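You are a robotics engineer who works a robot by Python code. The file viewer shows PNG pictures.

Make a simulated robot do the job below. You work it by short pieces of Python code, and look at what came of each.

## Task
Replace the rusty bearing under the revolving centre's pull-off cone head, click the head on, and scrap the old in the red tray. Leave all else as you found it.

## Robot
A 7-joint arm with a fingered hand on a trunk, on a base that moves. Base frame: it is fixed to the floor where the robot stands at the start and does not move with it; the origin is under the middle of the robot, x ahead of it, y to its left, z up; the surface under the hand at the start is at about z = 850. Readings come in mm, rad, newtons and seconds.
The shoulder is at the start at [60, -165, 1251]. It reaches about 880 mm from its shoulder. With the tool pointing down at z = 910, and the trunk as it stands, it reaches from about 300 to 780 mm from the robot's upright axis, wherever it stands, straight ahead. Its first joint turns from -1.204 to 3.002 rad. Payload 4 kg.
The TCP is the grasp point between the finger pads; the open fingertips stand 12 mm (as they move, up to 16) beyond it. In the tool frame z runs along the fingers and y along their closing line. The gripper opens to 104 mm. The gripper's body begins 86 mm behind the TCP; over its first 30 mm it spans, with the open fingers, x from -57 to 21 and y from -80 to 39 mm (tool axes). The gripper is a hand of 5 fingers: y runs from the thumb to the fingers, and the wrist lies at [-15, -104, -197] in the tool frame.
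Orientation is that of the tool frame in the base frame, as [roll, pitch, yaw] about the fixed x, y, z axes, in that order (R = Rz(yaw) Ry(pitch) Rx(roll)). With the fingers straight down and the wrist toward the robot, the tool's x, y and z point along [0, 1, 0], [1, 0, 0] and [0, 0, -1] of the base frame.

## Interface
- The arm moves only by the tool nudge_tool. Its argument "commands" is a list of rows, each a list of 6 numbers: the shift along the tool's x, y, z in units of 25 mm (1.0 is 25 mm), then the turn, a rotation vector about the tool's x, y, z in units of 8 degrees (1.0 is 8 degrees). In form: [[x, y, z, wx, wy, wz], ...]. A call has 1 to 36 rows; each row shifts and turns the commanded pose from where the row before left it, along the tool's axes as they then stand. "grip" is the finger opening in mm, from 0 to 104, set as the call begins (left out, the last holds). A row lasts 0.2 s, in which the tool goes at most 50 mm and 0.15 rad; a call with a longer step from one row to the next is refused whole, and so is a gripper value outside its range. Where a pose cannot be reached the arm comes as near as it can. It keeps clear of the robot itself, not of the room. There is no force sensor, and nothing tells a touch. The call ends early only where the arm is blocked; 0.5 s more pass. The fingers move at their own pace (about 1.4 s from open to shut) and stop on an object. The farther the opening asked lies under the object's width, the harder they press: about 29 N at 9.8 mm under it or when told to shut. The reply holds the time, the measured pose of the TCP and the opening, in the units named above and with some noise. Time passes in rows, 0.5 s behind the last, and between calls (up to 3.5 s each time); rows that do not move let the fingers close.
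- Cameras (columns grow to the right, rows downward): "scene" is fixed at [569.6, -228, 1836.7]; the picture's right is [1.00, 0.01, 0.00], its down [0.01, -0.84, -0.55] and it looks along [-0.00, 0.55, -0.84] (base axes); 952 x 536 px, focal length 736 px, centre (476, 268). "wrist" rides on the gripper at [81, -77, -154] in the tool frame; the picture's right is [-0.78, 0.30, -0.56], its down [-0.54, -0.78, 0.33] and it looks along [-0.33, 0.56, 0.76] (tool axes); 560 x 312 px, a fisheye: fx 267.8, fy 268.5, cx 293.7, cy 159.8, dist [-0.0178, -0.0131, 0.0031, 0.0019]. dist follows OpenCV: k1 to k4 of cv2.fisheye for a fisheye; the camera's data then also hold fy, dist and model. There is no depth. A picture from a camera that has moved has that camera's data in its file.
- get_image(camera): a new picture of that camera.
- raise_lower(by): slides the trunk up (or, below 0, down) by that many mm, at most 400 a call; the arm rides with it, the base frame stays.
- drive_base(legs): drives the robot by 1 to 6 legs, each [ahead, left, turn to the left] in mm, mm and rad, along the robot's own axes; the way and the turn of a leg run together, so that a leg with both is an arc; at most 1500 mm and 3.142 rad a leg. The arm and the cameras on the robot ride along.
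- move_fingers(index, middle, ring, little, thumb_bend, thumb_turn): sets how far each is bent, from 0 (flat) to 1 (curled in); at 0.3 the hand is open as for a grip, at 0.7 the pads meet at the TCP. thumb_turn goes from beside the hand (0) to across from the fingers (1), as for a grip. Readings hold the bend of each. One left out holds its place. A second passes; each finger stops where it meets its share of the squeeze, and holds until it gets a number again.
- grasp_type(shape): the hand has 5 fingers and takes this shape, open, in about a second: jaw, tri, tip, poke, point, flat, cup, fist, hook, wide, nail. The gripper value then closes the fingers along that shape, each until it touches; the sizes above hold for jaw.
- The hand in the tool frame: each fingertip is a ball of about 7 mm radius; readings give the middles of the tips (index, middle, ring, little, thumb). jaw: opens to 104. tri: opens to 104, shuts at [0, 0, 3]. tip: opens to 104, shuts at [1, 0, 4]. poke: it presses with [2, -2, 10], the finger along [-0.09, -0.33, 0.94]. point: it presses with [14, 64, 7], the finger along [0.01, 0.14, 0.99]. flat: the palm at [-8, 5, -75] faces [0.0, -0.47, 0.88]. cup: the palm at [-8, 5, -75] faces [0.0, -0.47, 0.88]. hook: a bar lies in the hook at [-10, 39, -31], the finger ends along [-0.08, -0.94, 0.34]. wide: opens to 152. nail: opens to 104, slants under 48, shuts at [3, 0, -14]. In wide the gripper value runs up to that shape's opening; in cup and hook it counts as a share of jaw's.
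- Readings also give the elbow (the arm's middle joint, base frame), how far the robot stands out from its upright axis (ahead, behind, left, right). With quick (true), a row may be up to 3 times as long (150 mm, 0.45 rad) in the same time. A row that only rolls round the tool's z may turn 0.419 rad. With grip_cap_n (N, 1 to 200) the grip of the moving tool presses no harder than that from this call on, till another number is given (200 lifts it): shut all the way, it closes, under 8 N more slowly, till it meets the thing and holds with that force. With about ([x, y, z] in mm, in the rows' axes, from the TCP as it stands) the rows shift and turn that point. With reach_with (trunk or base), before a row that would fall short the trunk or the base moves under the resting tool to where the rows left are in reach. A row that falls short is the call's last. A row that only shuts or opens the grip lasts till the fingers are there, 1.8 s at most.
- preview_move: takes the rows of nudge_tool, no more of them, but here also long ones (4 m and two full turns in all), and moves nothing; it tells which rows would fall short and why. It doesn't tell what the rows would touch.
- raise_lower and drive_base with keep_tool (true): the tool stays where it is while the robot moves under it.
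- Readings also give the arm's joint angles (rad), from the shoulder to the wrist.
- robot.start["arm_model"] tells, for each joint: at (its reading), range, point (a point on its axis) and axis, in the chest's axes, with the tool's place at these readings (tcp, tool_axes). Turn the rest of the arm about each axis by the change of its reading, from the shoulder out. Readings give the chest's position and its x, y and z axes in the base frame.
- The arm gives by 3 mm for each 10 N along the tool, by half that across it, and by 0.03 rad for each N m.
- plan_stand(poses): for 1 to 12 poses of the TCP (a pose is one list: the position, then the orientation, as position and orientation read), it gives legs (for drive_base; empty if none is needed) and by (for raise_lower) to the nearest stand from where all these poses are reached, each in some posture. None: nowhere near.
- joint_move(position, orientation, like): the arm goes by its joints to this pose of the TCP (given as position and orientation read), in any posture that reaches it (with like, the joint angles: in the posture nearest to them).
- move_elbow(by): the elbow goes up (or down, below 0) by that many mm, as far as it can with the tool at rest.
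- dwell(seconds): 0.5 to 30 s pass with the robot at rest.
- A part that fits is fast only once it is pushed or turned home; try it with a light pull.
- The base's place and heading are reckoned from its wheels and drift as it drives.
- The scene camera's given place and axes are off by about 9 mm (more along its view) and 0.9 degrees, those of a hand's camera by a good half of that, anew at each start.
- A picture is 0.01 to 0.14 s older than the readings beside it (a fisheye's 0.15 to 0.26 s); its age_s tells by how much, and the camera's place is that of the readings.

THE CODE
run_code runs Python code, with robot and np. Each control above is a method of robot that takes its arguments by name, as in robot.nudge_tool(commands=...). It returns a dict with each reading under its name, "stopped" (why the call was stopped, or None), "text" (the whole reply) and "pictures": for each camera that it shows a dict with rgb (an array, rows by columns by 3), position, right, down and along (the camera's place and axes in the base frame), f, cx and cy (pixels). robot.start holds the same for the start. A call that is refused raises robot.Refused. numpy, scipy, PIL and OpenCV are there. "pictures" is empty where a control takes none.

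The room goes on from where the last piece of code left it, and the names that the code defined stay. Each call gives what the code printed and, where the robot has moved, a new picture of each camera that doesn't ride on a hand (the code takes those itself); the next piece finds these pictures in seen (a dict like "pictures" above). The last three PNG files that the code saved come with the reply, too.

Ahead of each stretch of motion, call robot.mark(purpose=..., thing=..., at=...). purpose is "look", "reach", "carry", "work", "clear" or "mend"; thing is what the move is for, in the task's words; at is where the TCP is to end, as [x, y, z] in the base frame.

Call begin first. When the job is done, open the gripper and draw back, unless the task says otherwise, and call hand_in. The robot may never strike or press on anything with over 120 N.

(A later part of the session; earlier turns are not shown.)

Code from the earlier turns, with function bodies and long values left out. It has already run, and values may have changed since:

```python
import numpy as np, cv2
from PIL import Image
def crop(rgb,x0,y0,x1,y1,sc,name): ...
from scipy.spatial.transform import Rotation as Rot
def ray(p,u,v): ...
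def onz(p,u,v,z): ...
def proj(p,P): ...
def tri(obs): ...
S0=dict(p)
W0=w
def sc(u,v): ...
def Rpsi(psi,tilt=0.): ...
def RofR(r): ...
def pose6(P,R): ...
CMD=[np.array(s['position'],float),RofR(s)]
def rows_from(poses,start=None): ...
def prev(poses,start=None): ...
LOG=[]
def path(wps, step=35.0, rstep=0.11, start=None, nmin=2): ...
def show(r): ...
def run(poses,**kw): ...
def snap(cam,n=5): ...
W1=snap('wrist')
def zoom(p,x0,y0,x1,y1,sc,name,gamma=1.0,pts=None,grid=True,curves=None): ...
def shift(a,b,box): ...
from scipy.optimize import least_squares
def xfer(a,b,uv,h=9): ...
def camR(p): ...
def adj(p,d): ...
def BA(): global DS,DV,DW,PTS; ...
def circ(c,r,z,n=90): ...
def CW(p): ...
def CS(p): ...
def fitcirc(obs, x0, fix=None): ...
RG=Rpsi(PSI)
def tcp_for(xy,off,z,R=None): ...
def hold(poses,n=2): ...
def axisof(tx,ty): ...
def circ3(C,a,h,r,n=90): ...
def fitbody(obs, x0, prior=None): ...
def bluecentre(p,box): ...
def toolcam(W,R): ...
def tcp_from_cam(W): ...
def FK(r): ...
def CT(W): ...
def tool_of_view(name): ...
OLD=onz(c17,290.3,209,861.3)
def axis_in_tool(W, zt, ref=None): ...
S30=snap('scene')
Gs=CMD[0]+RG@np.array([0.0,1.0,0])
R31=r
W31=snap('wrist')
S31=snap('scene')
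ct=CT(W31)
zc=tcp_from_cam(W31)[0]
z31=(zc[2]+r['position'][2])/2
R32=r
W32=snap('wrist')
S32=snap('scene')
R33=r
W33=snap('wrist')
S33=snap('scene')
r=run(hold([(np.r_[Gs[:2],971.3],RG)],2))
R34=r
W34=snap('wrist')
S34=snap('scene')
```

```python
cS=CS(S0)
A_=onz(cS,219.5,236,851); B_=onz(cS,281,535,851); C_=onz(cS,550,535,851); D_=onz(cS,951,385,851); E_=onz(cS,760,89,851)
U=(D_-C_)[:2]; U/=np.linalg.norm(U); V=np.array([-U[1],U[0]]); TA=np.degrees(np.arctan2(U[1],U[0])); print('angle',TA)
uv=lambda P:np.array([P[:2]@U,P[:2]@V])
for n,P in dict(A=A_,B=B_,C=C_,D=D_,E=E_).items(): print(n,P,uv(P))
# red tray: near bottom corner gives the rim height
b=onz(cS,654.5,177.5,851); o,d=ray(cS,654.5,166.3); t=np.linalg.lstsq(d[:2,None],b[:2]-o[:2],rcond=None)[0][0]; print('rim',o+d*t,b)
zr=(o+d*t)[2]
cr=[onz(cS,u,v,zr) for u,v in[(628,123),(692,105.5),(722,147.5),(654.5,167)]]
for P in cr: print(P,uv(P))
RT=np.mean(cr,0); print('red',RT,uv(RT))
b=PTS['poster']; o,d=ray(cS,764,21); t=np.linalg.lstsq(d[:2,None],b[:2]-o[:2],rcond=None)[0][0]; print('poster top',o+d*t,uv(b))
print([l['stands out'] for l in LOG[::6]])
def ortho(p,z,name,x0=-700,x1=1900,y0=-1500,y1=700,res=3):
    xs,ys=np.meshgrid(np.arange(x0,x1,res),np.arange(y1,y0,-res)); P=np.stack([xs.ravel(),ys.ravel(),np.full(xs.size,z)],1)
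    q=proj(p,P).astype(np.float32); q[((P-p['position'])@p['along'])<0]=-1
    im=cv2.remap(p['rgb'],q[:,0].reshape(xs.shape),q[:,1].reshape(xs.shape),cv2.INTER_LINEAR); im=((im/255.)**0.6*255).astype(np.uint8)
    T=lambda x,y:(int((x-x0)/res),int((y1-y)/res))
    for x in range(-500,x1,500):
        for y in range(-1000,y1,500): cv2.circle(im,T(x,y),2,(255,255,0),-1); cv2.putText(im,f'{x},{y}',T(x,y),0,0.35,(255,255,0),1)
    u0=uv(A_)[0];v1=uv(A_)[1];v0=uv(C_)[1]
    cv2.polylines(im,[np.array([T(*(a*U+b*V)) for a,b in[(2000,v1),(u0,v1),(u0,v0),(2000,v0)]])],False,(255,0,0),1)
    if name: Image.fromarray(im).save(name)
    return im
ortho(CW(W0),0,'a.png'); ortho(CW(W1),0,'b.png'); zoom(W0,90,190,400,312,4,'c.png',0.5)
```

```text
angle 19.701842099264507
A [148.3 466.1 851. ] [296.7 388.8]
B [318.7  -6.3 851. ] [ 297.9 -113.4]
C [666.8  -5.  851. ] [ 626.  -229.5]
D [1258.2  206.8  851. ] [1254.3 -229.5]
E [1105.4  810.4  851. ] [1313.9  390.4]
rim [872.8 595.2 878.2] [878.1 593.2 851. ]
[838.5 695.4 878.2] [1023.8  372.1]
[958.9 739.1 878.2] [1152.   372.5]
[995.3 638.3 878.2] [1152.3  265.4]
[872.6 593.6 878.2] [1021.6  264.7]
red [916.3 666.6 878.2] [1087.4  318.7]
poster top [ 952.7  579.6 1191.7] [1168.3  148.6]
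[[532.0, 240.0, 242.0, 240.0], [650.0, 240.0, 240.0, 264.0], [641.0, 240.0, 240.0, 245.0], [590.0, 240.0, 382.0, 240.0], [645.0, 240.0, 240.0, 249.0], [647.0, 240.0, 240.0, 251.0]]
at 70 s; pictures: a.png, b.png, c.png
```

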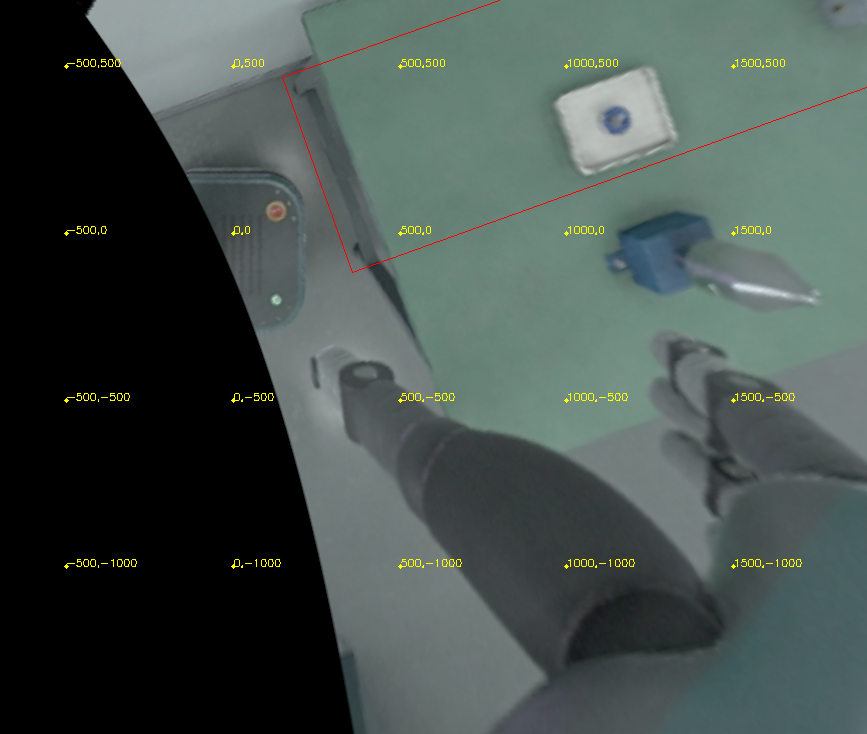

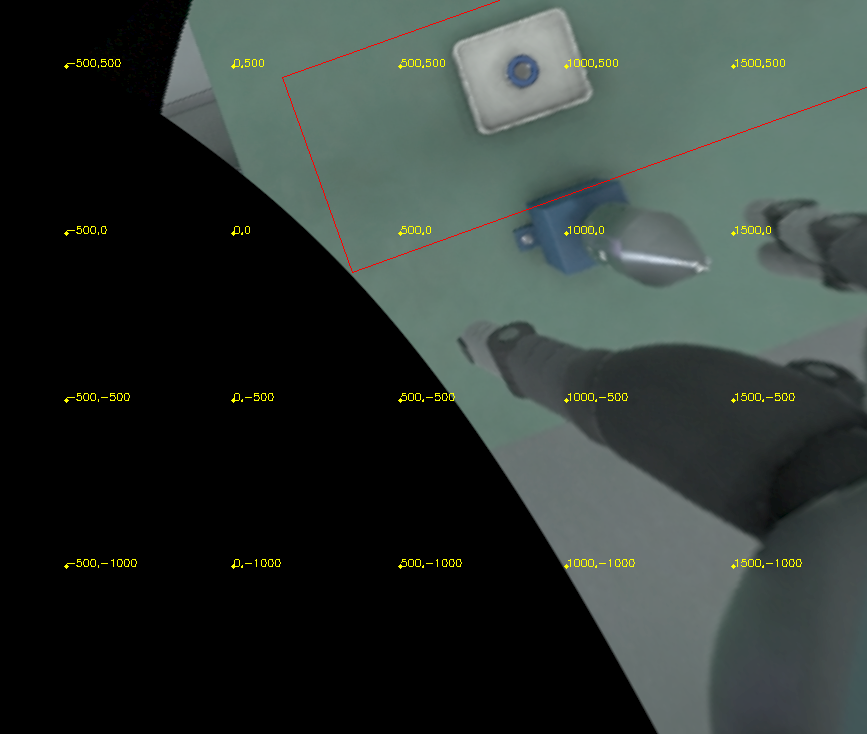

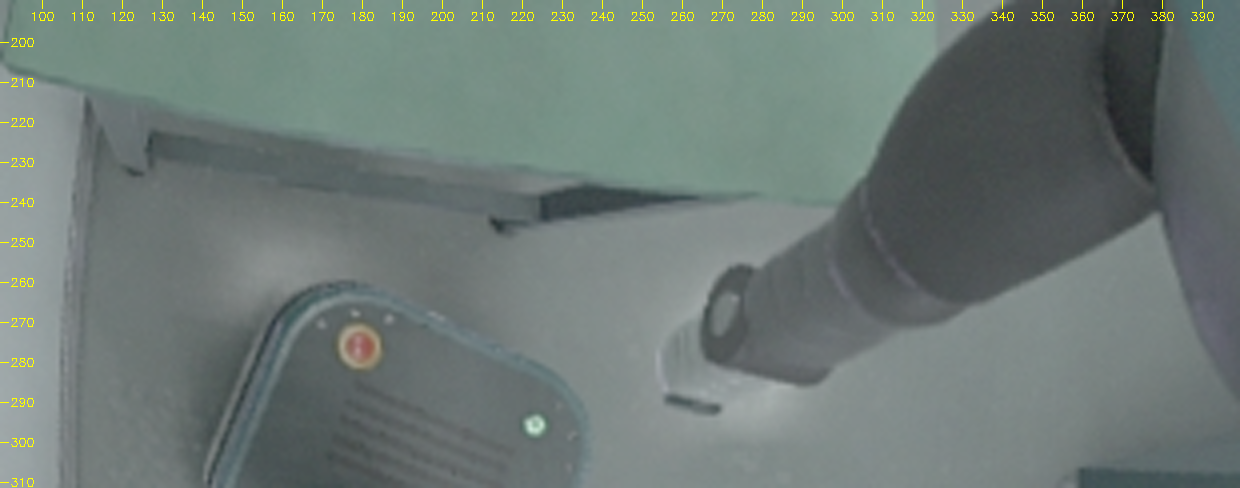

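```python
P0=np.r_[Gs[:2],968.]
robot.mark(purpose='clear',thing='cone head',at=(P0+[0,0,60]).tolist())
r=run([(P0,RG)]*4,grip=80)
G=tcp_for(OLD,(0,-0.6),862)
robot.mark(purpose='reach',thing='rusty bearing',at=G.tolist())
r=run(hold(path([(P0+[0,0,45],RG),([535,198,1035],RG),([462,221,970],RG),(np.r_[G[:2]+[1.2,0.8],892],RG)],step=32),2)); R35=r
W35=snap('wrist'); S35=snap('scene'); zc=tcp_from_cam(W35)[0]; print(zc)
zoom(W35,235,175,315,255,12,'a.png',0.6)
Image.fromarray(np.hstack([cv2.resize(((S['rgb'][330:440,435:535]/255.)**0.6*255).astype(np.uint8),None,fx=7,fy=7,interpolation=cv2.INTER_CUBIC) for S in(S0,S35)])).save('b.png')
print(shift(S0,S35,(466,338,506,375)))
```

```text
t 71.2 stopped None pos [581.7, 179.9, 971.3] cmd [582.3 180.5 968. ] rot err [0.22, -0.04, -0.14] grip 82.1
  tips [[9.2, 48.1, 3.7], [-9.6, 47.5, 4.1], [-25.3, -7.1, -57.2], [-37.1, -7.6, -66.3], [0.3, -46.9, 3.6]] bend [0.39, 0.38, 0.97, 0.99, 0.39, 0.99] q [1.346, 0.126, -1.522, 1.431, 0.852, -1.115, 0.901]
t 73.9 stopped None pos [446.0, 227.0, 891.0] cmd [446.  227.3 892. ] rot err [0.17, 0.06, -0.14] grip 81.2
  tips [[9.3, 46.3, 4.2], [-9.1, 46.7, 3.9], [-24.7, -7.6, -54.6], [-37.0, -7.7, -61.9], [0.3, -46.9, 3.6]] bend [0.39, 0.39, 0.95, 0.96, 0.39, 0.99] q [1.222, 0.03, -1.714, 1.674, 0.578, -1.244, 1.309]
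[445.4 228.1 892.5]
[0.03999999910593033, -0.05999999865889549]
at 74 s; pictures: scene, a.png, b.png
```

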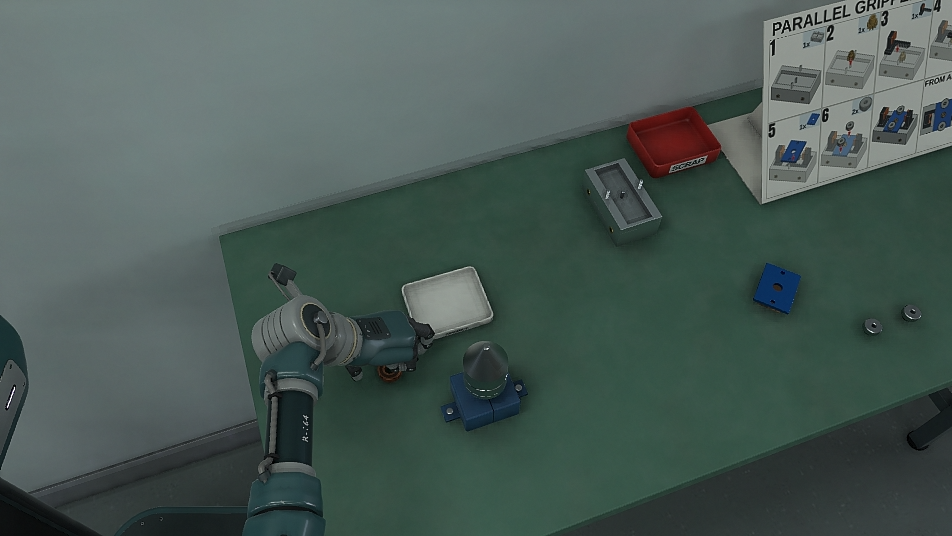

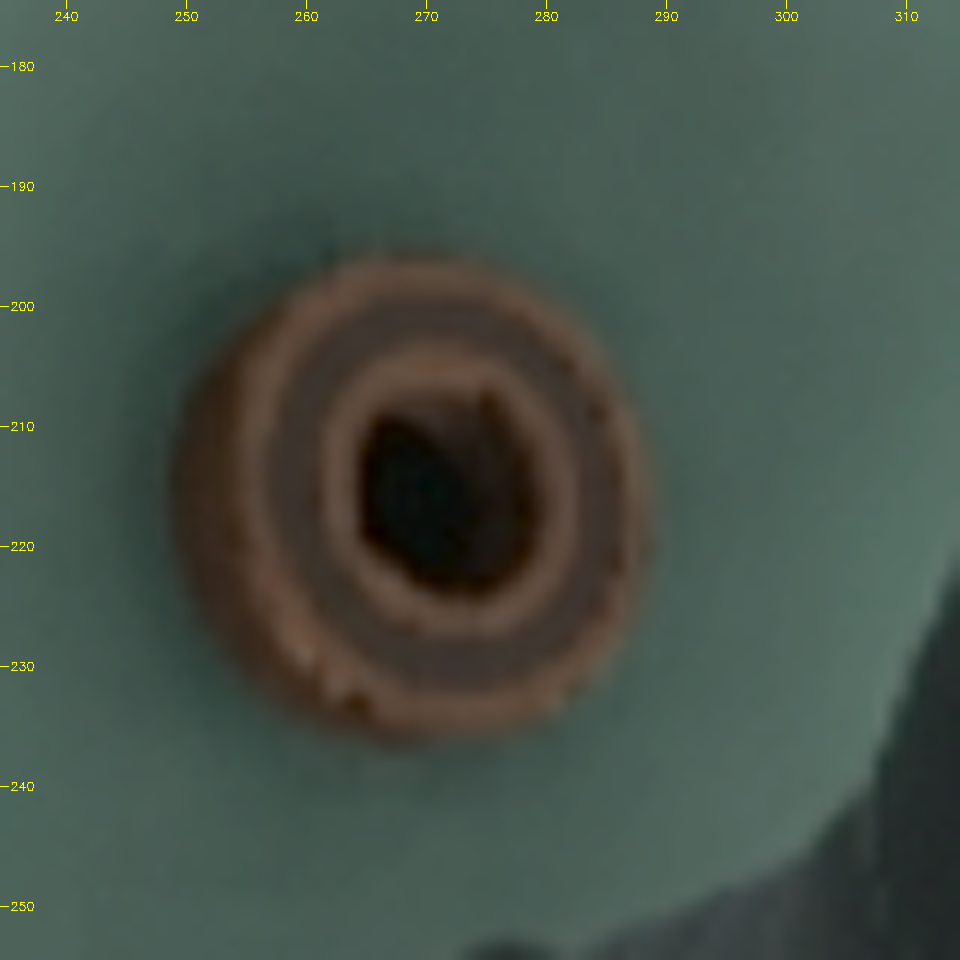

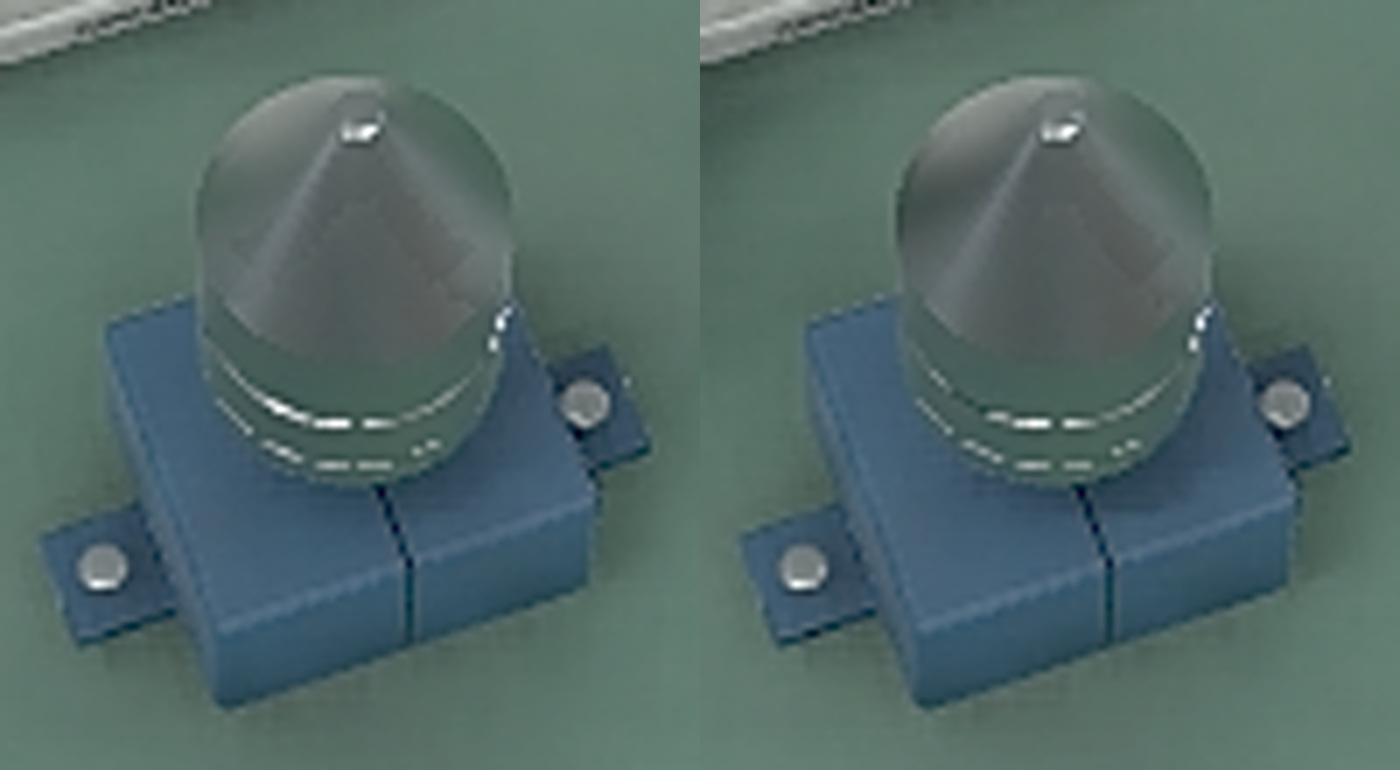

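```python
p_=onz(CT(W35),271.7,215.3,30.3); print(p_)
Go=CMD[0]+RG@np.array([p_[0],p_[1]+0.8,0]); Go[2]=860.5
r=run(hold(path([(Go+[0,0,5],RG)],step=12)+[(Go+[0,0,1.5],RG),(Go,RG)],1),grip=48)
r=run([(Go,RG)]*4,grip=0,grip_cap_n=16)
W36=snap('wrist')
robot.mark(purpose='carry',thing='rusty bearing',at=RT.tolist())
r=run(hold([(Go+[0,0,d],RG) for d in (3,10,22)],0))
W37=snap('wrist')
zoom(W36,250,155,335,265,8,'a.png',0.7); zoom(W37,250,155,335,265,8,'b.png',0.7)
def rot2(a): a=np.radians(a); return np.array([[np.cos(a),-np.sin(a)],[np.sin(a),np.cos(a)]])
for phi,ax in[(100,(858,-475))]:
    t=rot2(-phi)@(uv(RT)-ax); print(t)
    for tilt in(0,):
        prev([([480,0,1080],Rpsi(5)),(np.r_[t,960],Rpsi(84-phi,tilt)),(np.r_[t,866],Rpsi(84-phi,tilt))])
```

```text
[-0.3 -2.3 30.3]
t 75.7 stopped None pos [444.2, 224.5, 862.0] cmd [444.9 226.3 860.5] rot err [0.22, -0.04, -0.25] grip 47.1
  tips [[8.5, 31.1, 3.4], [-8.5, 31.1, 3.8], [-24.7, -7.6, -54.6], [-36.5, -8.2, -62.4], [0.7, -31.6, 3.1]] bend [0.51, 0.51, 0.95, 0.96, 0.52, 1.0] q [1.171, 0.031, -1.744, 1.641, 0.52, -1.208, 1.318]
t 77.6 stopped None pos [444.1, 224.6, 862.0] cmd [444.9 226.3 860.5] rot err [0.22, -0.04, -0.14] grip 25.5
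  tips [[9.3, 18.5, 3.6], [-9.2, 18.6, 3.8], [-24.7, -7.3, -60.9], [-35.7, -7.6, -67.1], [-0.9, -22.9, 3.4]] bend [0.61, 0.61, 0.99, 1.0, 0.58, 1.0] q [1.169, 0.031, -1.744, 1.641, 0.52, -1.206, 1.318]
t 78.7 stopped None pos [444.5, 226.9, 883.0] cmd [444.9 226.3 882.5] rot err [0.22, -0.04, -0.14] grip 25.5
  tips [[9.3, 18.5, 3.6], [-9.2, 18.6, 3.8], [-25.4, -3.6, -65.3], [-37.2, -4.8, -71.0], [-0.9, -22.9, 3.4]] bend [0.61, 0.61, 1.0, 1.0, 0.58, 1.0] q [1.206, 0.028, -1.726, 1.667, 0.557, -1.234, 1.318]
[ 741.8 -363.8]
every row is in reach
fingertips at the last pose, as now bent (base frame): [[760.0, -361.0, 865.0], [756.0, -379.0, 865.0], [730.0, -388.0, 935.0], [725.0, -399.0, 940.0], [718.0, -359.0, 866.0]]
at 79 s; pictures: scene, a.png, b.png
```

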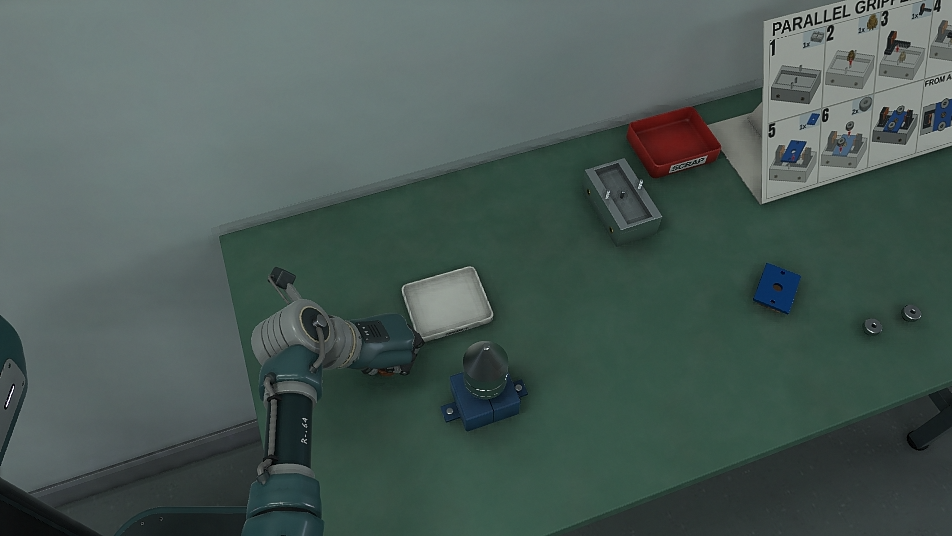

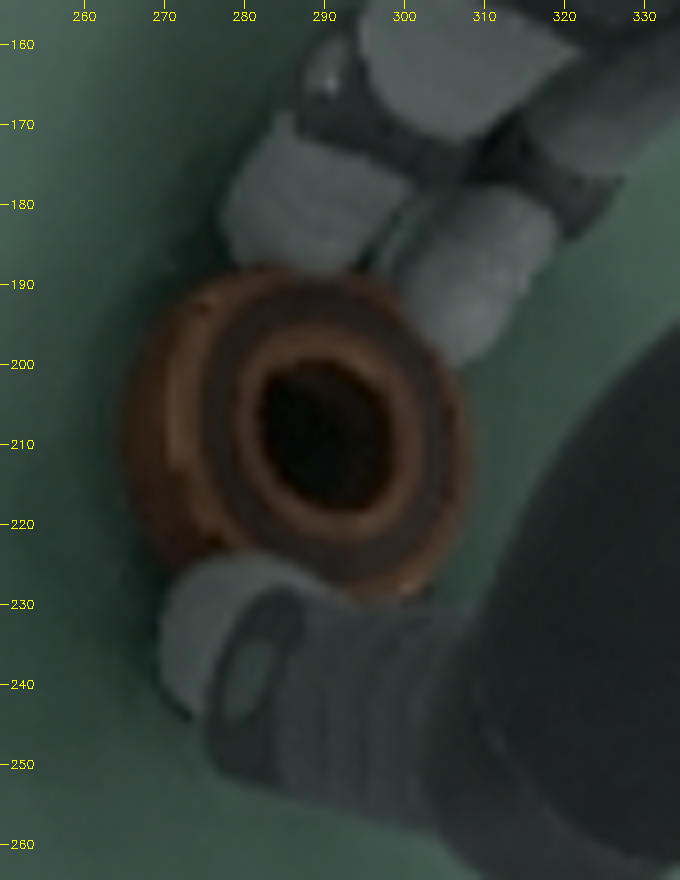

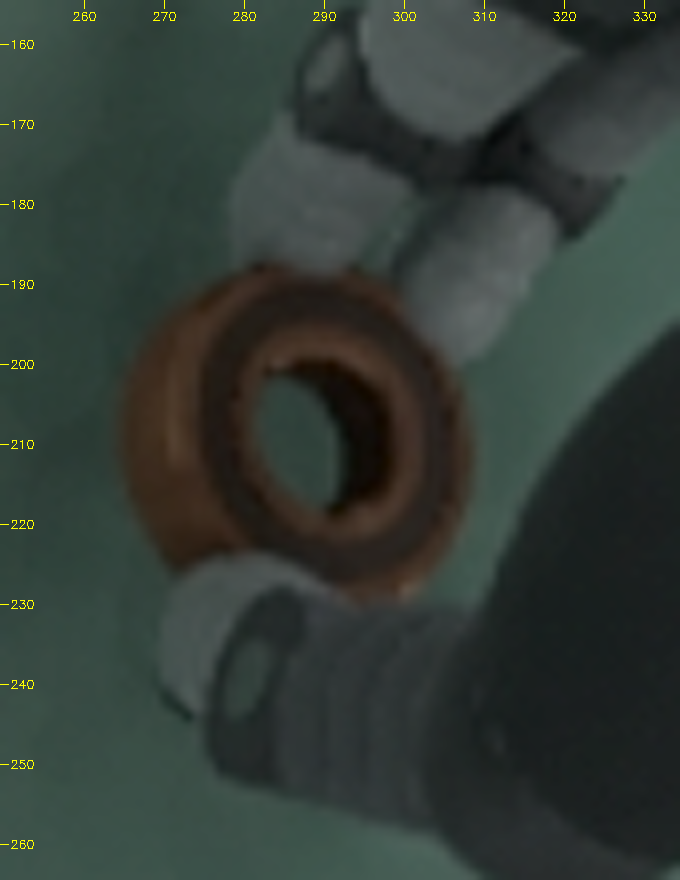

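```python
r=run(hold(path([([444,215,960],Rpsi(28)),([452,130,1045],Rpsi(15)),([480,-40,1070],Rpsi(-5))],step=40),1)); R38=r
W38=snap('wrist')
crop(((W38['rgb']/255.)**0.7*255).astype(np.uint8),0,0,560,312,2.5,'a.png')
ortho(CW(W38),0,'b.png',x0=-300,x1=2300)
print(r['stands out'],r['robot x, y, heading'],r['elbow'])
```

```text
t 81.6 stopped None pos [480.9, -41.7, 1071.5] cmd [ 480.  -40. 1070.] rot err [-0.11, 0.04, -0.14] grip 24.3
  tips [[9.3, 18.5, 3.6], [-9.2, 18.6, 3.8], [-25.4, -3.6, -65.3], [-37.2, -4.8, -71.0], [-0.9, -22.9, 3.4]] bend [0.61, 0.61, 1.0, 1.0, 0.58, 1.0] q [1.443, 0.667, -1.368, 2.201, 0.904, -1.724, 1.504]
[538.0, 240.0, 240.0, 431.0] [-1.8, 3.1, 0.0] [337.9, -358.7, 1220.0]
at 82 s; pictures: scene, a.png, b.png
```

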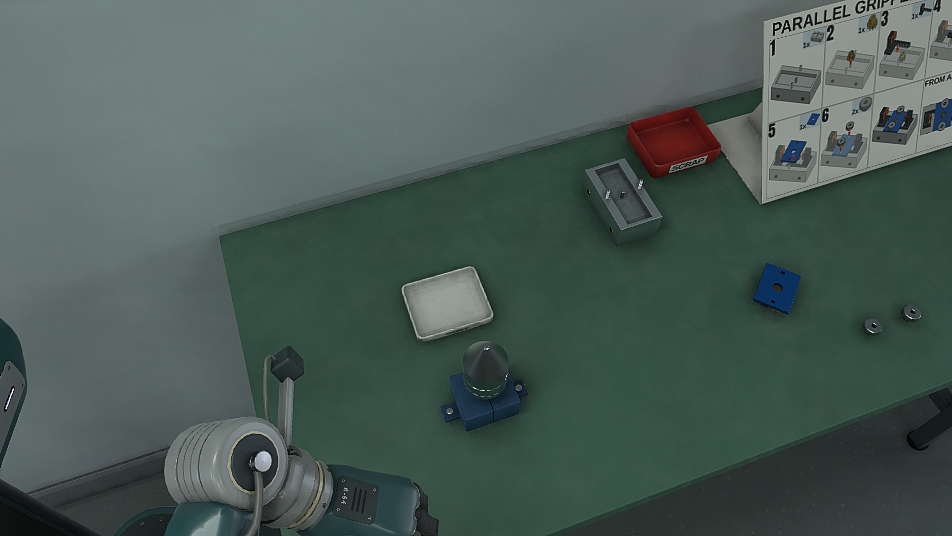

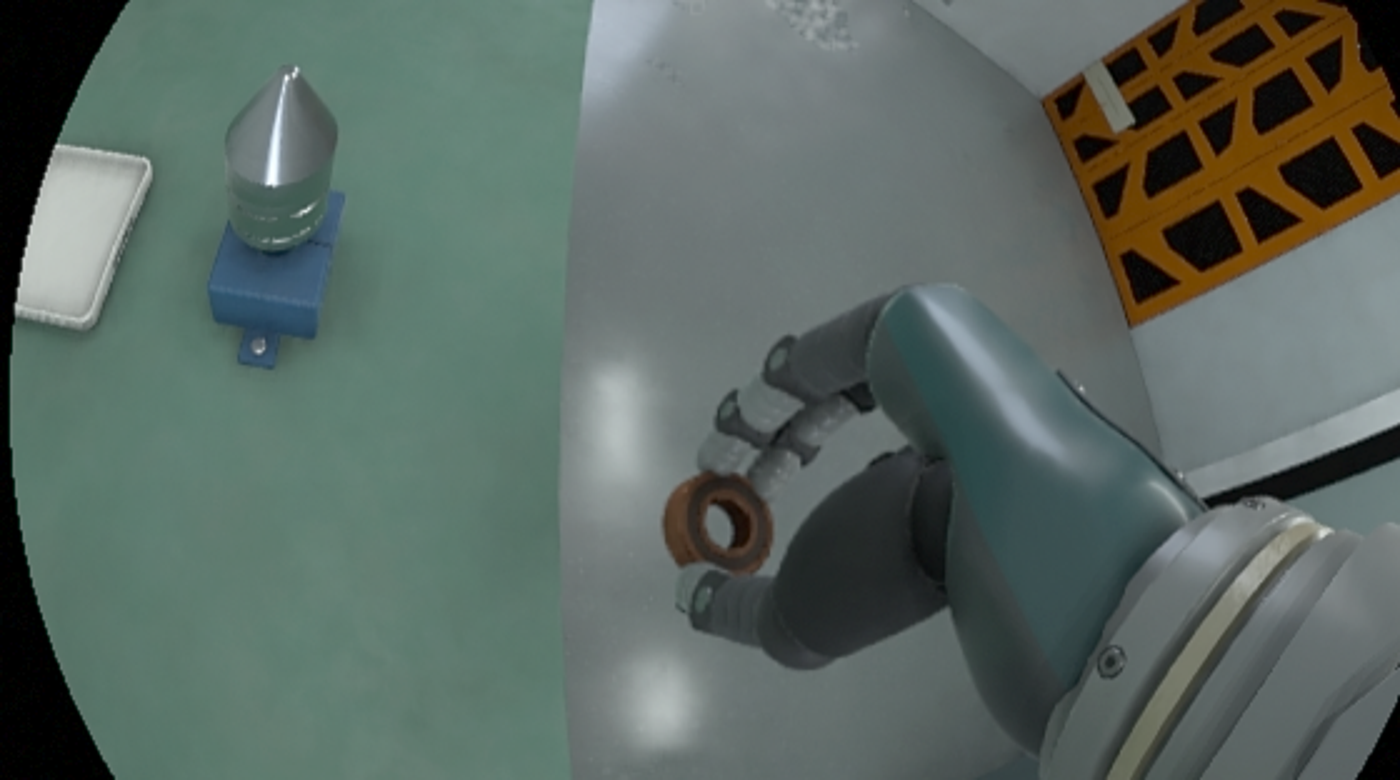

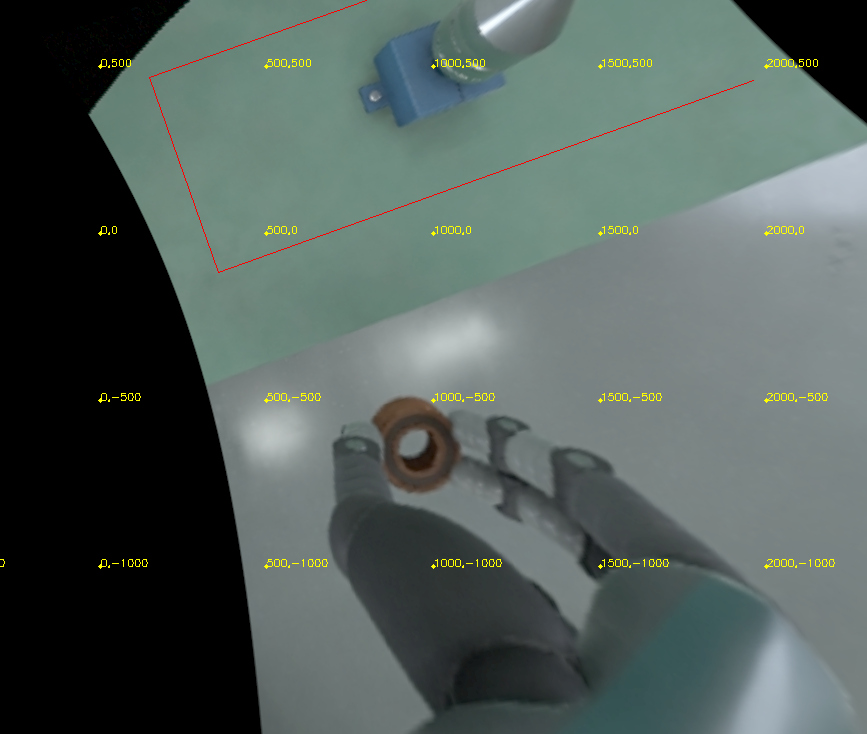

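```python
def leg(cur,goal_uv,phi):
    Gw=goal_uv[0]*U+goal_uv[1]*V; th=np.radians(phi+TA)-cur[2]
    D=rot2(-np.degrees(cur[2]))@(Gw-np.array(cur[:2])); k=(th/2)/np.sin(th/2) if abs(th)>1e-4 else 1
    a=k*rot2(-np.degrees(th/2))@D; print('goal',Gw,'heading',phi+TA); return [float(a[0]),float(a[1]),float(th)]
l1=leg(r['robot x, y, heading'],(60,-520),35); print(l1)
robot.mark(purpose='carry',thing='rusty bearing',at=[RT[0],RT[1],868])
r=robot.drive_base(legs=[l1]); R39=r
print(r['text'])
W39=snap('wrist',3)
crop(((W39['rgb']/255.)**0.7*255).astype(np.uint8),0,0,560,312,2,'a.png')
```

```text
goal [ 231.8 -469.3] heading 54.70184209926451
[-9.94770863300108, -547.4977088947187, 0.9547272515382126]
time_s: 85.6
position: [547.0, -105.9, 1072.4]
orientation: [3.139, 0.004, 2.422]
grip_width: 24.5
shape: tri
bend: [0.61, 0.61, 1.0, 1.0, 0.58, 1.0]
fingertips: [[9.3, 18.5, 3.6], [-7.9, 19.4, 3.9], [-25.4, -3.6, -65.3], [-37.2, -4.8, -71.0], [-0.6, -23.2, 2.1]]
joint angles: [1.443, 0.665, -1.37, 2.201, 0.904, -1.726, 1.506]
elbow: [720.8, -409.6, 1219.0]
trunk travel left (down, up): [-746.0, 164.0]
robot x, y, heading: [231.6, -472.0, 0.938]
stands out: [538.0, 240.0, 240.0, 430.0]
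chest position: [233.1, -468.3, 1251.2]
chest axes: [[0.5899, 0.8075, -0.0025], [-0.8075, 0.5899, 0.0016], [0.0028, 0.001, 1.0]]
cut short: leg 1
at 86 s; pictures: scene, a.png
```

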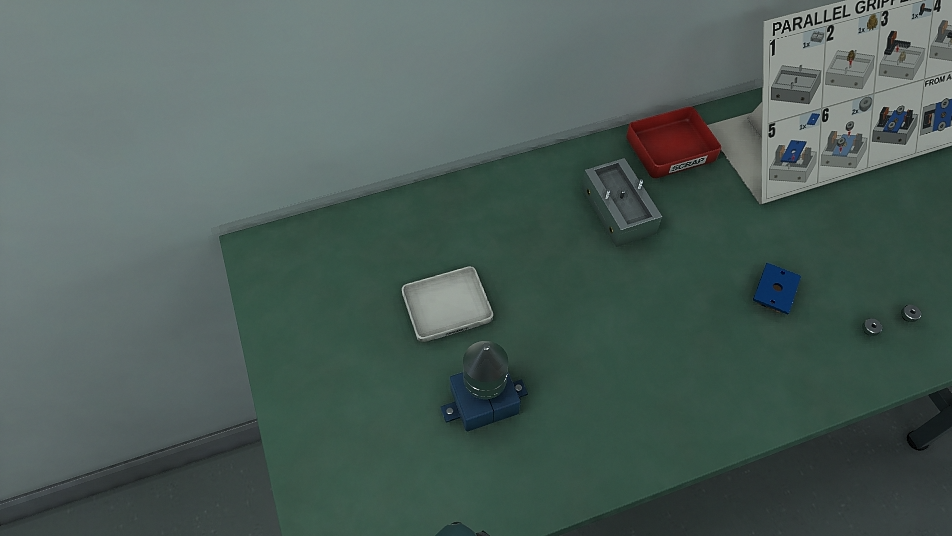

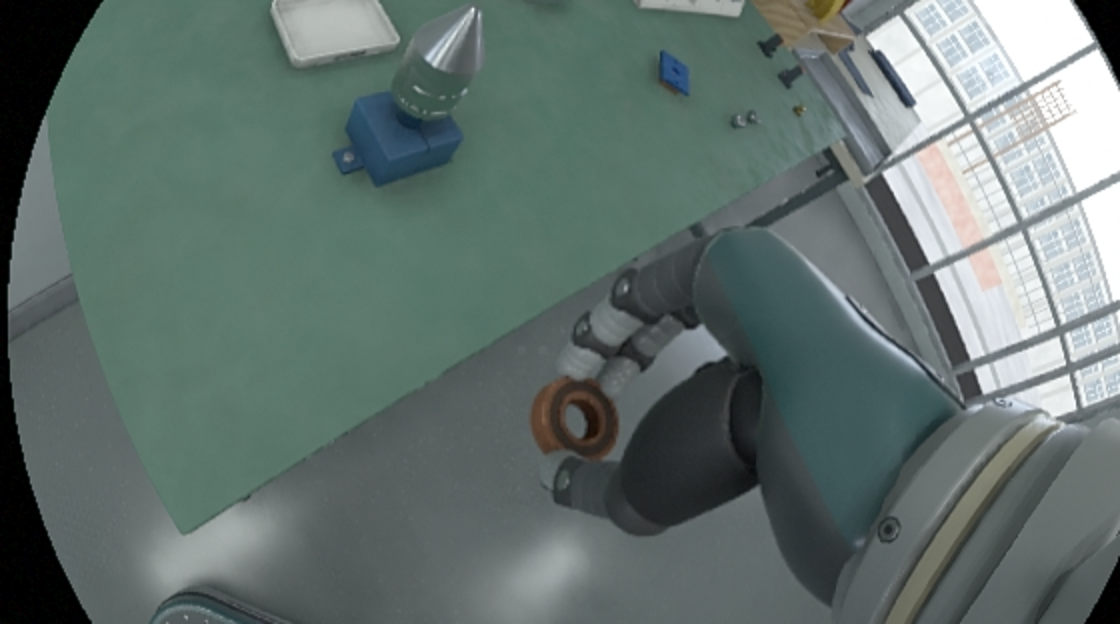

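```python
print({k:v for k,v in R39.items() if k not in('text','pictures','fingertips','bend','joint angles','chest axes')})
S39=snap('scene')
for nm,box in dict(block=(438,365,530,435),tray=(398,262,498,345),red=(622,102,725,180),corner=(205,222,245,260),plate=(748,258,806,318)).items(): print(nm,shift(S0,S39,box))
c=CW(W39)
print('bolt',onz(c,347/2-.25,157/2-.25,859),PTS['boltL'],'corner',onz(c,184/2,534/2,851),297*U-229.5*V)
ortho(c,0,'b.png',x0=-300,x1=2300)
```

```text
{'stopped': None, 'time_s': 85.6, 'position': [547.0, -105.9, 1072.4], 'orientation': [3.139, 0.004, 2.422], 'grip_width': 24.5, 'shape': 'tri', 'elbow': [720.8, -409.6, 1219.0], 'trunk travel left (down, up)': [-746.0, 164.0], 'robot x, y, heading': [231.6, -472.0, 0.938], 'stands out': [538.0, 240.0, 240.0, 430.0], 'chest position': [233.1, -468.3, 1251.2], 'cut short': 'leg 1'}
block [0.009999999776482582, -0.019999999552965164]
tray [0.25, -0.1599999964237213]
red [-0.009999999776482582, 0.019999999552965164]
corner [-0.03999999910593033, 0.009999999776482582]
plate [-0.05999999865889549, 0.05000000074505806]
bolt [538.7 155.3 859. ] [532.2 162.2 859.1] corner [ 364.2 -117.3  851. ] [ 357.  -115.9]
at 86 s; pictures: b.png
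```

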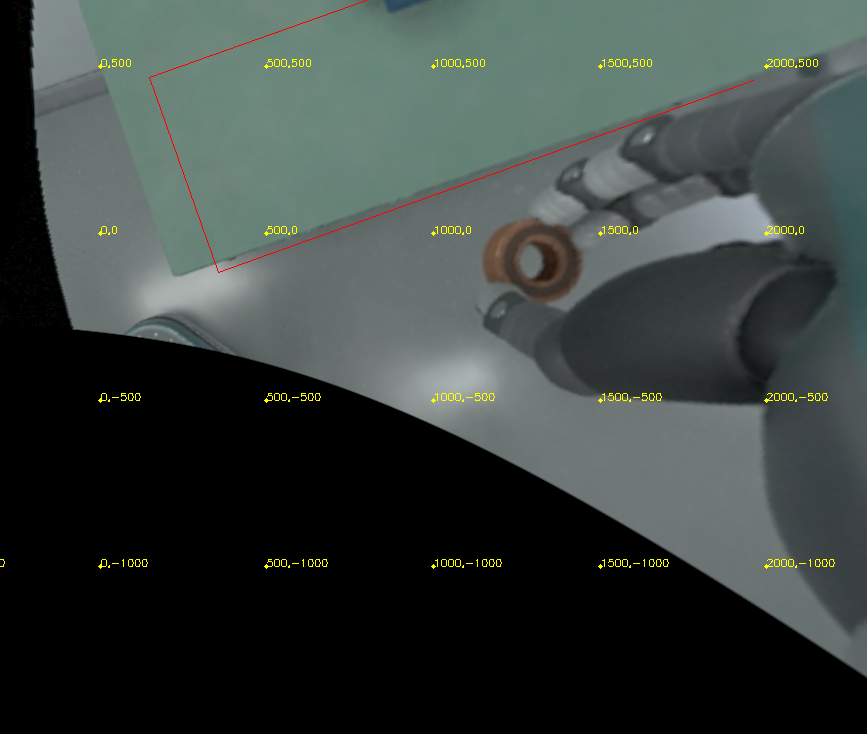

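```python
l2=leg(R39['robot x, y, heading'],(858,-478),100); print(l2)
r=robot.drive_base(legs=[l2]); R40=r
print(r['text'])
W40=snap('wrist',5); S40=snap('scene')
crop(((W40['rgb']/255.)**0.7*255).astype(np.uint8),0,0,560,312,2.5,'a.png')
```

```text
goal [ 968.9 -160.8] heading 119.70184209926451
[373.14487833221364, -759.5723493790816, 1.1511912653345269]
time_s: 90.6
position: [801.9, 266.9, 1071.7]
orientation: [3.141, 0.001, -2.743]
grip_width: 24.3
shape: tri
bend: [0.61, 0.61, 1.0, 1.0, 0.59, 1.0]
fingertips: [[9.3, 18.5, 3.6], [-7.9, 19.4, 3.9], [-25.4, -3.6, -65.3], [-37.2, -4.8, -71.0], [2.0, -22.9, 2.6]]
joint angles: [1.445, 0.663, -1.37, 2.201, 0.904, -1.728, 1.506]
elbow: [1148.7, 285.5, 1217.4]
trunk travel left (down, up): [-746.0, 164.0]
robot x, y, heading: [988.4, -182.1, 2.056]
stands out: [539.0, 240.0, 240.0, 432.0]
chest position: [991.0, -173.3, 1250.2]
chest axes: [[-0.4681, 0.8837, -0.0035], [-0.8837, -0.4681, 0.0034], [0.0014, 0.0047, 1.0]]
cut short: leg 1
at 91 s; pictures: scene, a.png
```

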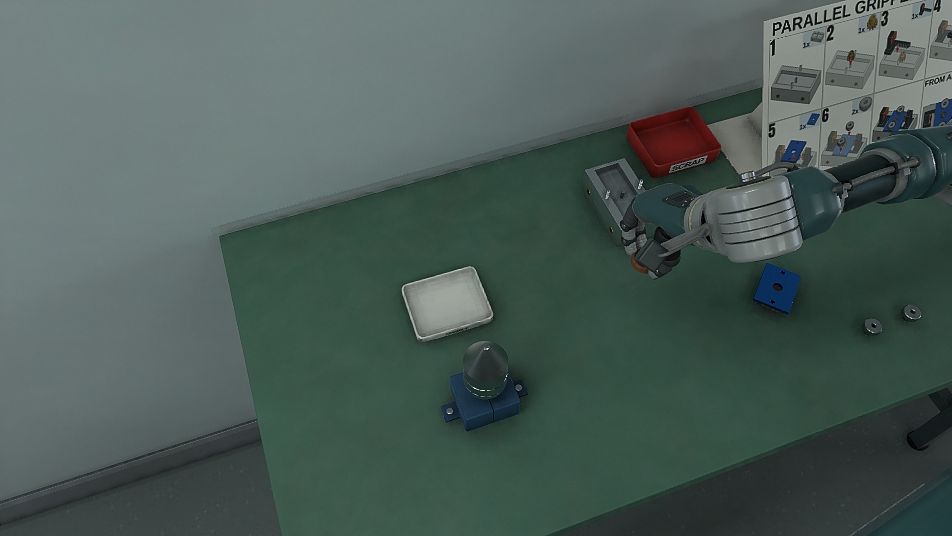

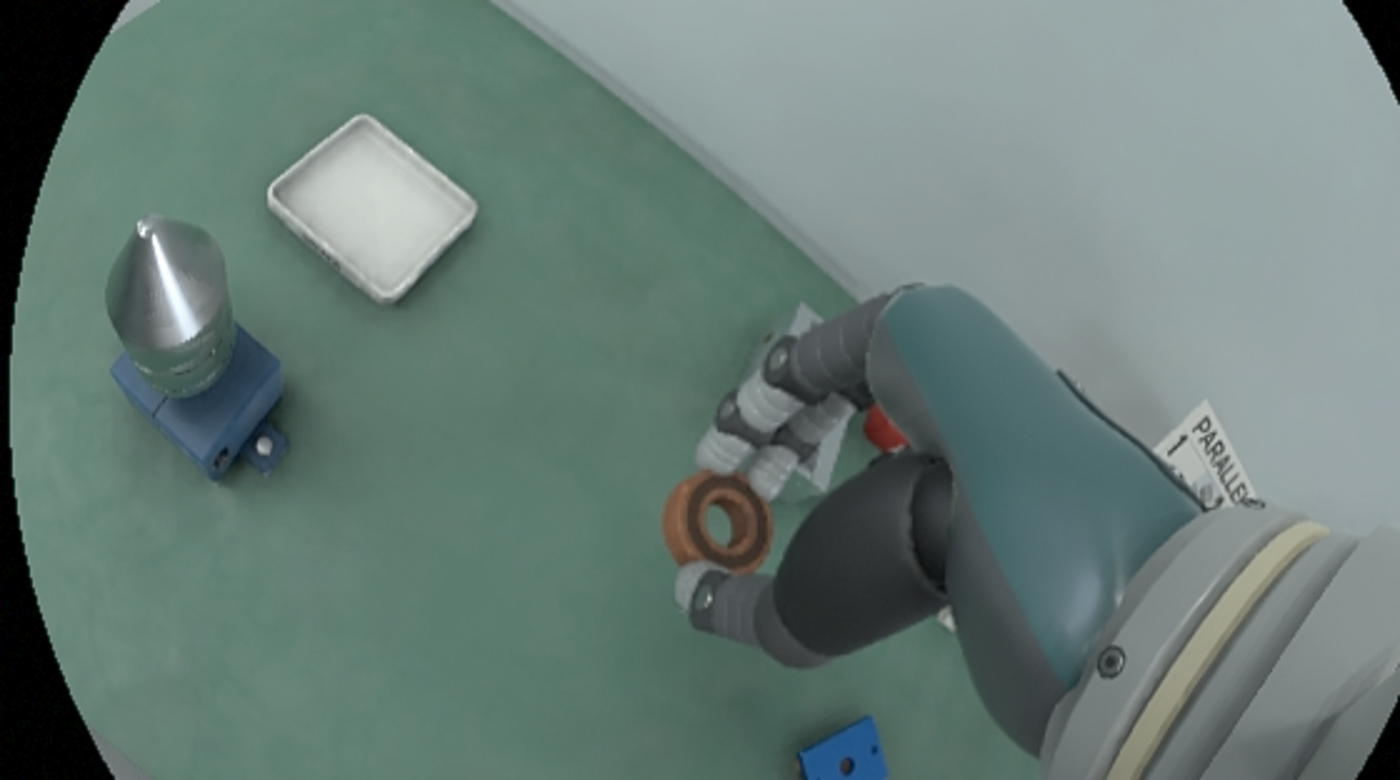

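```python
f=lambda u,v:((u+.5)/2.5-.5,(v+.5)/2.5-.5)
boltR=onz(cS,518.2,387.1,859)
LM=[(PTS['tip'],f(146,227)),(boltR,f(264,445)),(PTS['hfl'],f(802,303)),(PTS['hnl'],f(826,490)),(PTS['hc'],f(846,764)),(PTS['h1'],f(874,748))]
def m2o(P,x): # map -> odometry frame
    P=np.array(P,float); return np.r_[rot2(x[2])@(P[:2]-[900,400])+[900,400]+x[:2],P[2]+x[3]]
def reg(c,LM):
    so=least_squares(lambda x:np.r_[np.concatenate([proj(c,m2o(P,x))[0]-q for P,q in LM]),x[3]/3],np.zeros(4)); print(so.x.round(2).tolist(),so.fun.round(1)); return so.x
c=CW(W40); XO=reg(c,LM)
def o2m(P,x):
    P=np.array(P,float); return np.r_[rot2(-x[2])@(P[:2]-[900,400]-x[:2])+[900,400],P[2]-x[3]]
cm_=dict(c); cm_['position']=o2m(c['position'],XO)
for k_ in('right','down','along'): cm_[k_]=np.r_[rot2(-XO[2])@c[k_][:2],c[k_][2]]
Ptop,e=tri([(cS,764,21),(cm_,*f(1206,400))]); print('poster top corner',Ptop,uv(Ptop),e)
print('axis',uv(o2m(np.r_[R40['robot x, y, heading'][:2],0],XO)))
CMD[0]=(np.array(R40['position'])+tcp_from_cam(W40)[0])/2-[0,0,1.5]; CMD[1]=Rpsi(np.degrees(R40['robot x, y, heading'][2])-5)
print(CMD[0],np.degrees(Rot.from_matrix(RofR(R40)@CMD[1].T).as_rotvec()))
def W_(u,v,z): return m2o(np.r_[u*U+v*V,z],XO)
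RF=Rpsi(TA+84+XO[2])
prev([(W_(1000,220,1030),RF),(W_(1075,316,940),RF),(W_(1075,316,867),RF)]);
```

```text
[34.93, -20.13, -2.51, 10.76] [  4.3   1.    3.1   3.9   7.6   3.5 -23.5 -17.4   6.    7.1   5.4   7.1
   3.6]
poster top corner [ 999.1  697.6 1100.7] [1175.8  320. ] [8.4, 8.4]
axis [ 867.2 -479.5]
[ 801.   266.8 1070.6] [ 0.1 -0.   0. ]
every row is in reach
fingertips at the last pose, as now bent (base frame): [[940.0, 655.0, 876.0], [957.0, 659.0, 876.0], [978.0, 640.0, 946.0], [990.0, 641.0, 951.0], [956.0, 616.0, 877.0]]
at 91 s; pictures: scene
```

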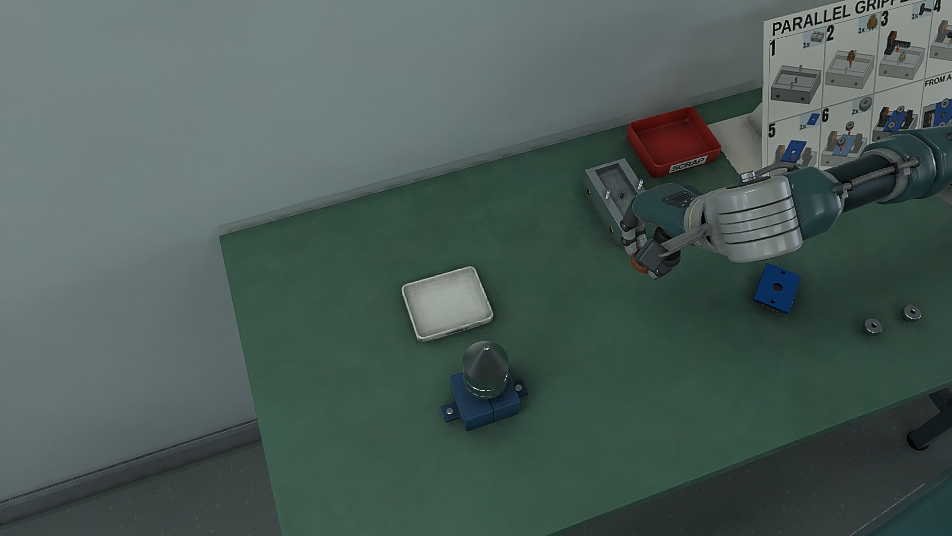

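```python
LM[3]=(PTS['hnr'],LM[3][1])
XO=reg(c,LM)
cm_=dict(c); cm_['position']=o2m(c['position'],XO)
for k_ in('right','down','along'): cm_[k_]=np.r_[rot2(-XO[2])@c[k_][:2],c[k_][2]]
Ptop,e=tri([(cS,764,21),(cm_,*f(1206,400))]); print('poster top corner',Ptop,uv(Ptop),e)
print('axis',uv(o2m(np.r_[R40['robot x, y, heading'][:2],0],XO)),'elbow',uv(o2m(R40['elbow'],XO)))
print('bearing in scene',proj(cS,o2m(CMD[0]-[0,0,5],XO)))
RF=Rpsi(TA+84+XO[2])
prev([(W_(1000,220,1030),RF),(W_(1075,316,940),RF),(W_(1075,316,866),RF)]);
zoom(S40,600,180,720,290,8,'a.png',0.6,pts=proj(cS,o2m(CMD[0]-[0,0,5],XO)))
```

```text
[21.73, -16.48, -1.54, 1.13] [ 0.9  0.2 -0.6  0.2 -0.2 -1.3 -0.3 -0.1  0.3  0.5 -0.2  0.6  0.4]
poster top corner [ 997.7  673.9 1116.1] [1166.5  298.1] [0.5, 0.5]
axis [ 869.2 -485. ] elbow [1167.3  -90.7]
bearing in scene [[644.9 260.6]]
every row is in reach
fingertips at the last pose, as now bent (base frame): [[922.0, 659.0, 865.0], [939.0, 663.0, 865.0], [960.0, 644.0, 935.0], [972.0, 646.0, 940.0], [939.0, 620.0, 866.0]]
at 91 s; pictures: scene, a.png
```

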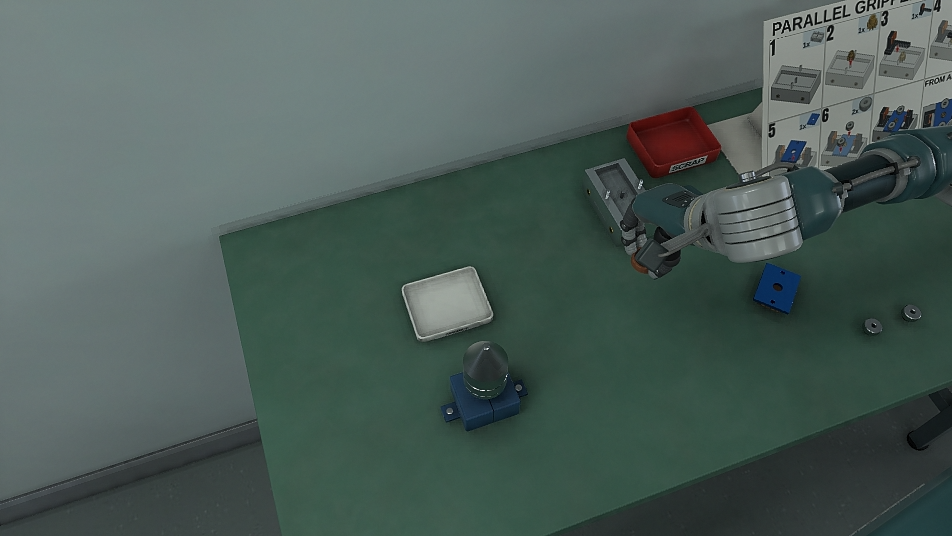

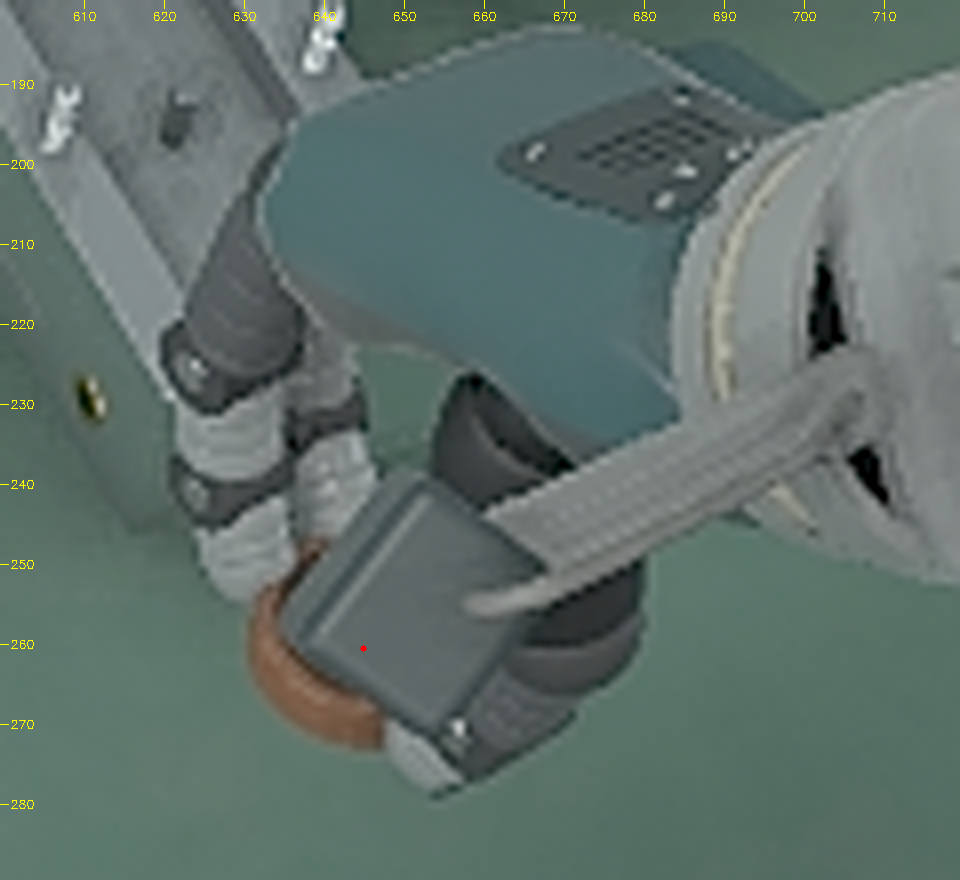

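```python
robot.mark(purpose='carry',thing='rusty bearing',at=W_(1070,317,867).tolist())
r=run(hold(path([(W_(950,170,1035),Rpsi(TA+88+XO[2])),(W_(1052,300,965),RF),(W_(1070,316,915),RF)],step=36),2)); R41=r
W41=snap('wrist'); S41=snap('scene')
print('elbow',uv(o2m(r['elbow'],XO)),r['elbow'][2])
c=CW(W41)
crop(((W41['rgb']/255.)**0.7*255).astype(np.uint8),0,0,560,312,2.5,'a.png')
zoom(c,160,90,400,312,5,'b.png',0.7,pts=proj(c,[m2o(P,XO) for P in cr]),curves=[proj(c,circ(CMD[0],17.5,854))])
zoom(S41,600,60,800,220,6,'c.png',0.6)
```

```text
t 94.8 stopped None pos [931.6, 640.7, 918.0] cmd [929.5 641.6 916.1] rot err [0.37, 0.08, 0.36] grip 23.6
  tips [[10.7, 17.2, 4.2], [-9.2, 18.8, 5.1], [-25.4, -3.6, -65.3], [-37.2, -4.8, -71.0], [1.0, -21.5, 2.8]] bend [0.61, 0.61, 1.0, 1.0, 0.59, 1.0] q [1.244, 0.653, -1.328, 0.857, 0.983, -0.862, 0.616]
elbow [1165.7  -99. ] 1165.5
at 95 s; pictures: scene, a.png, b.png, c.png
```

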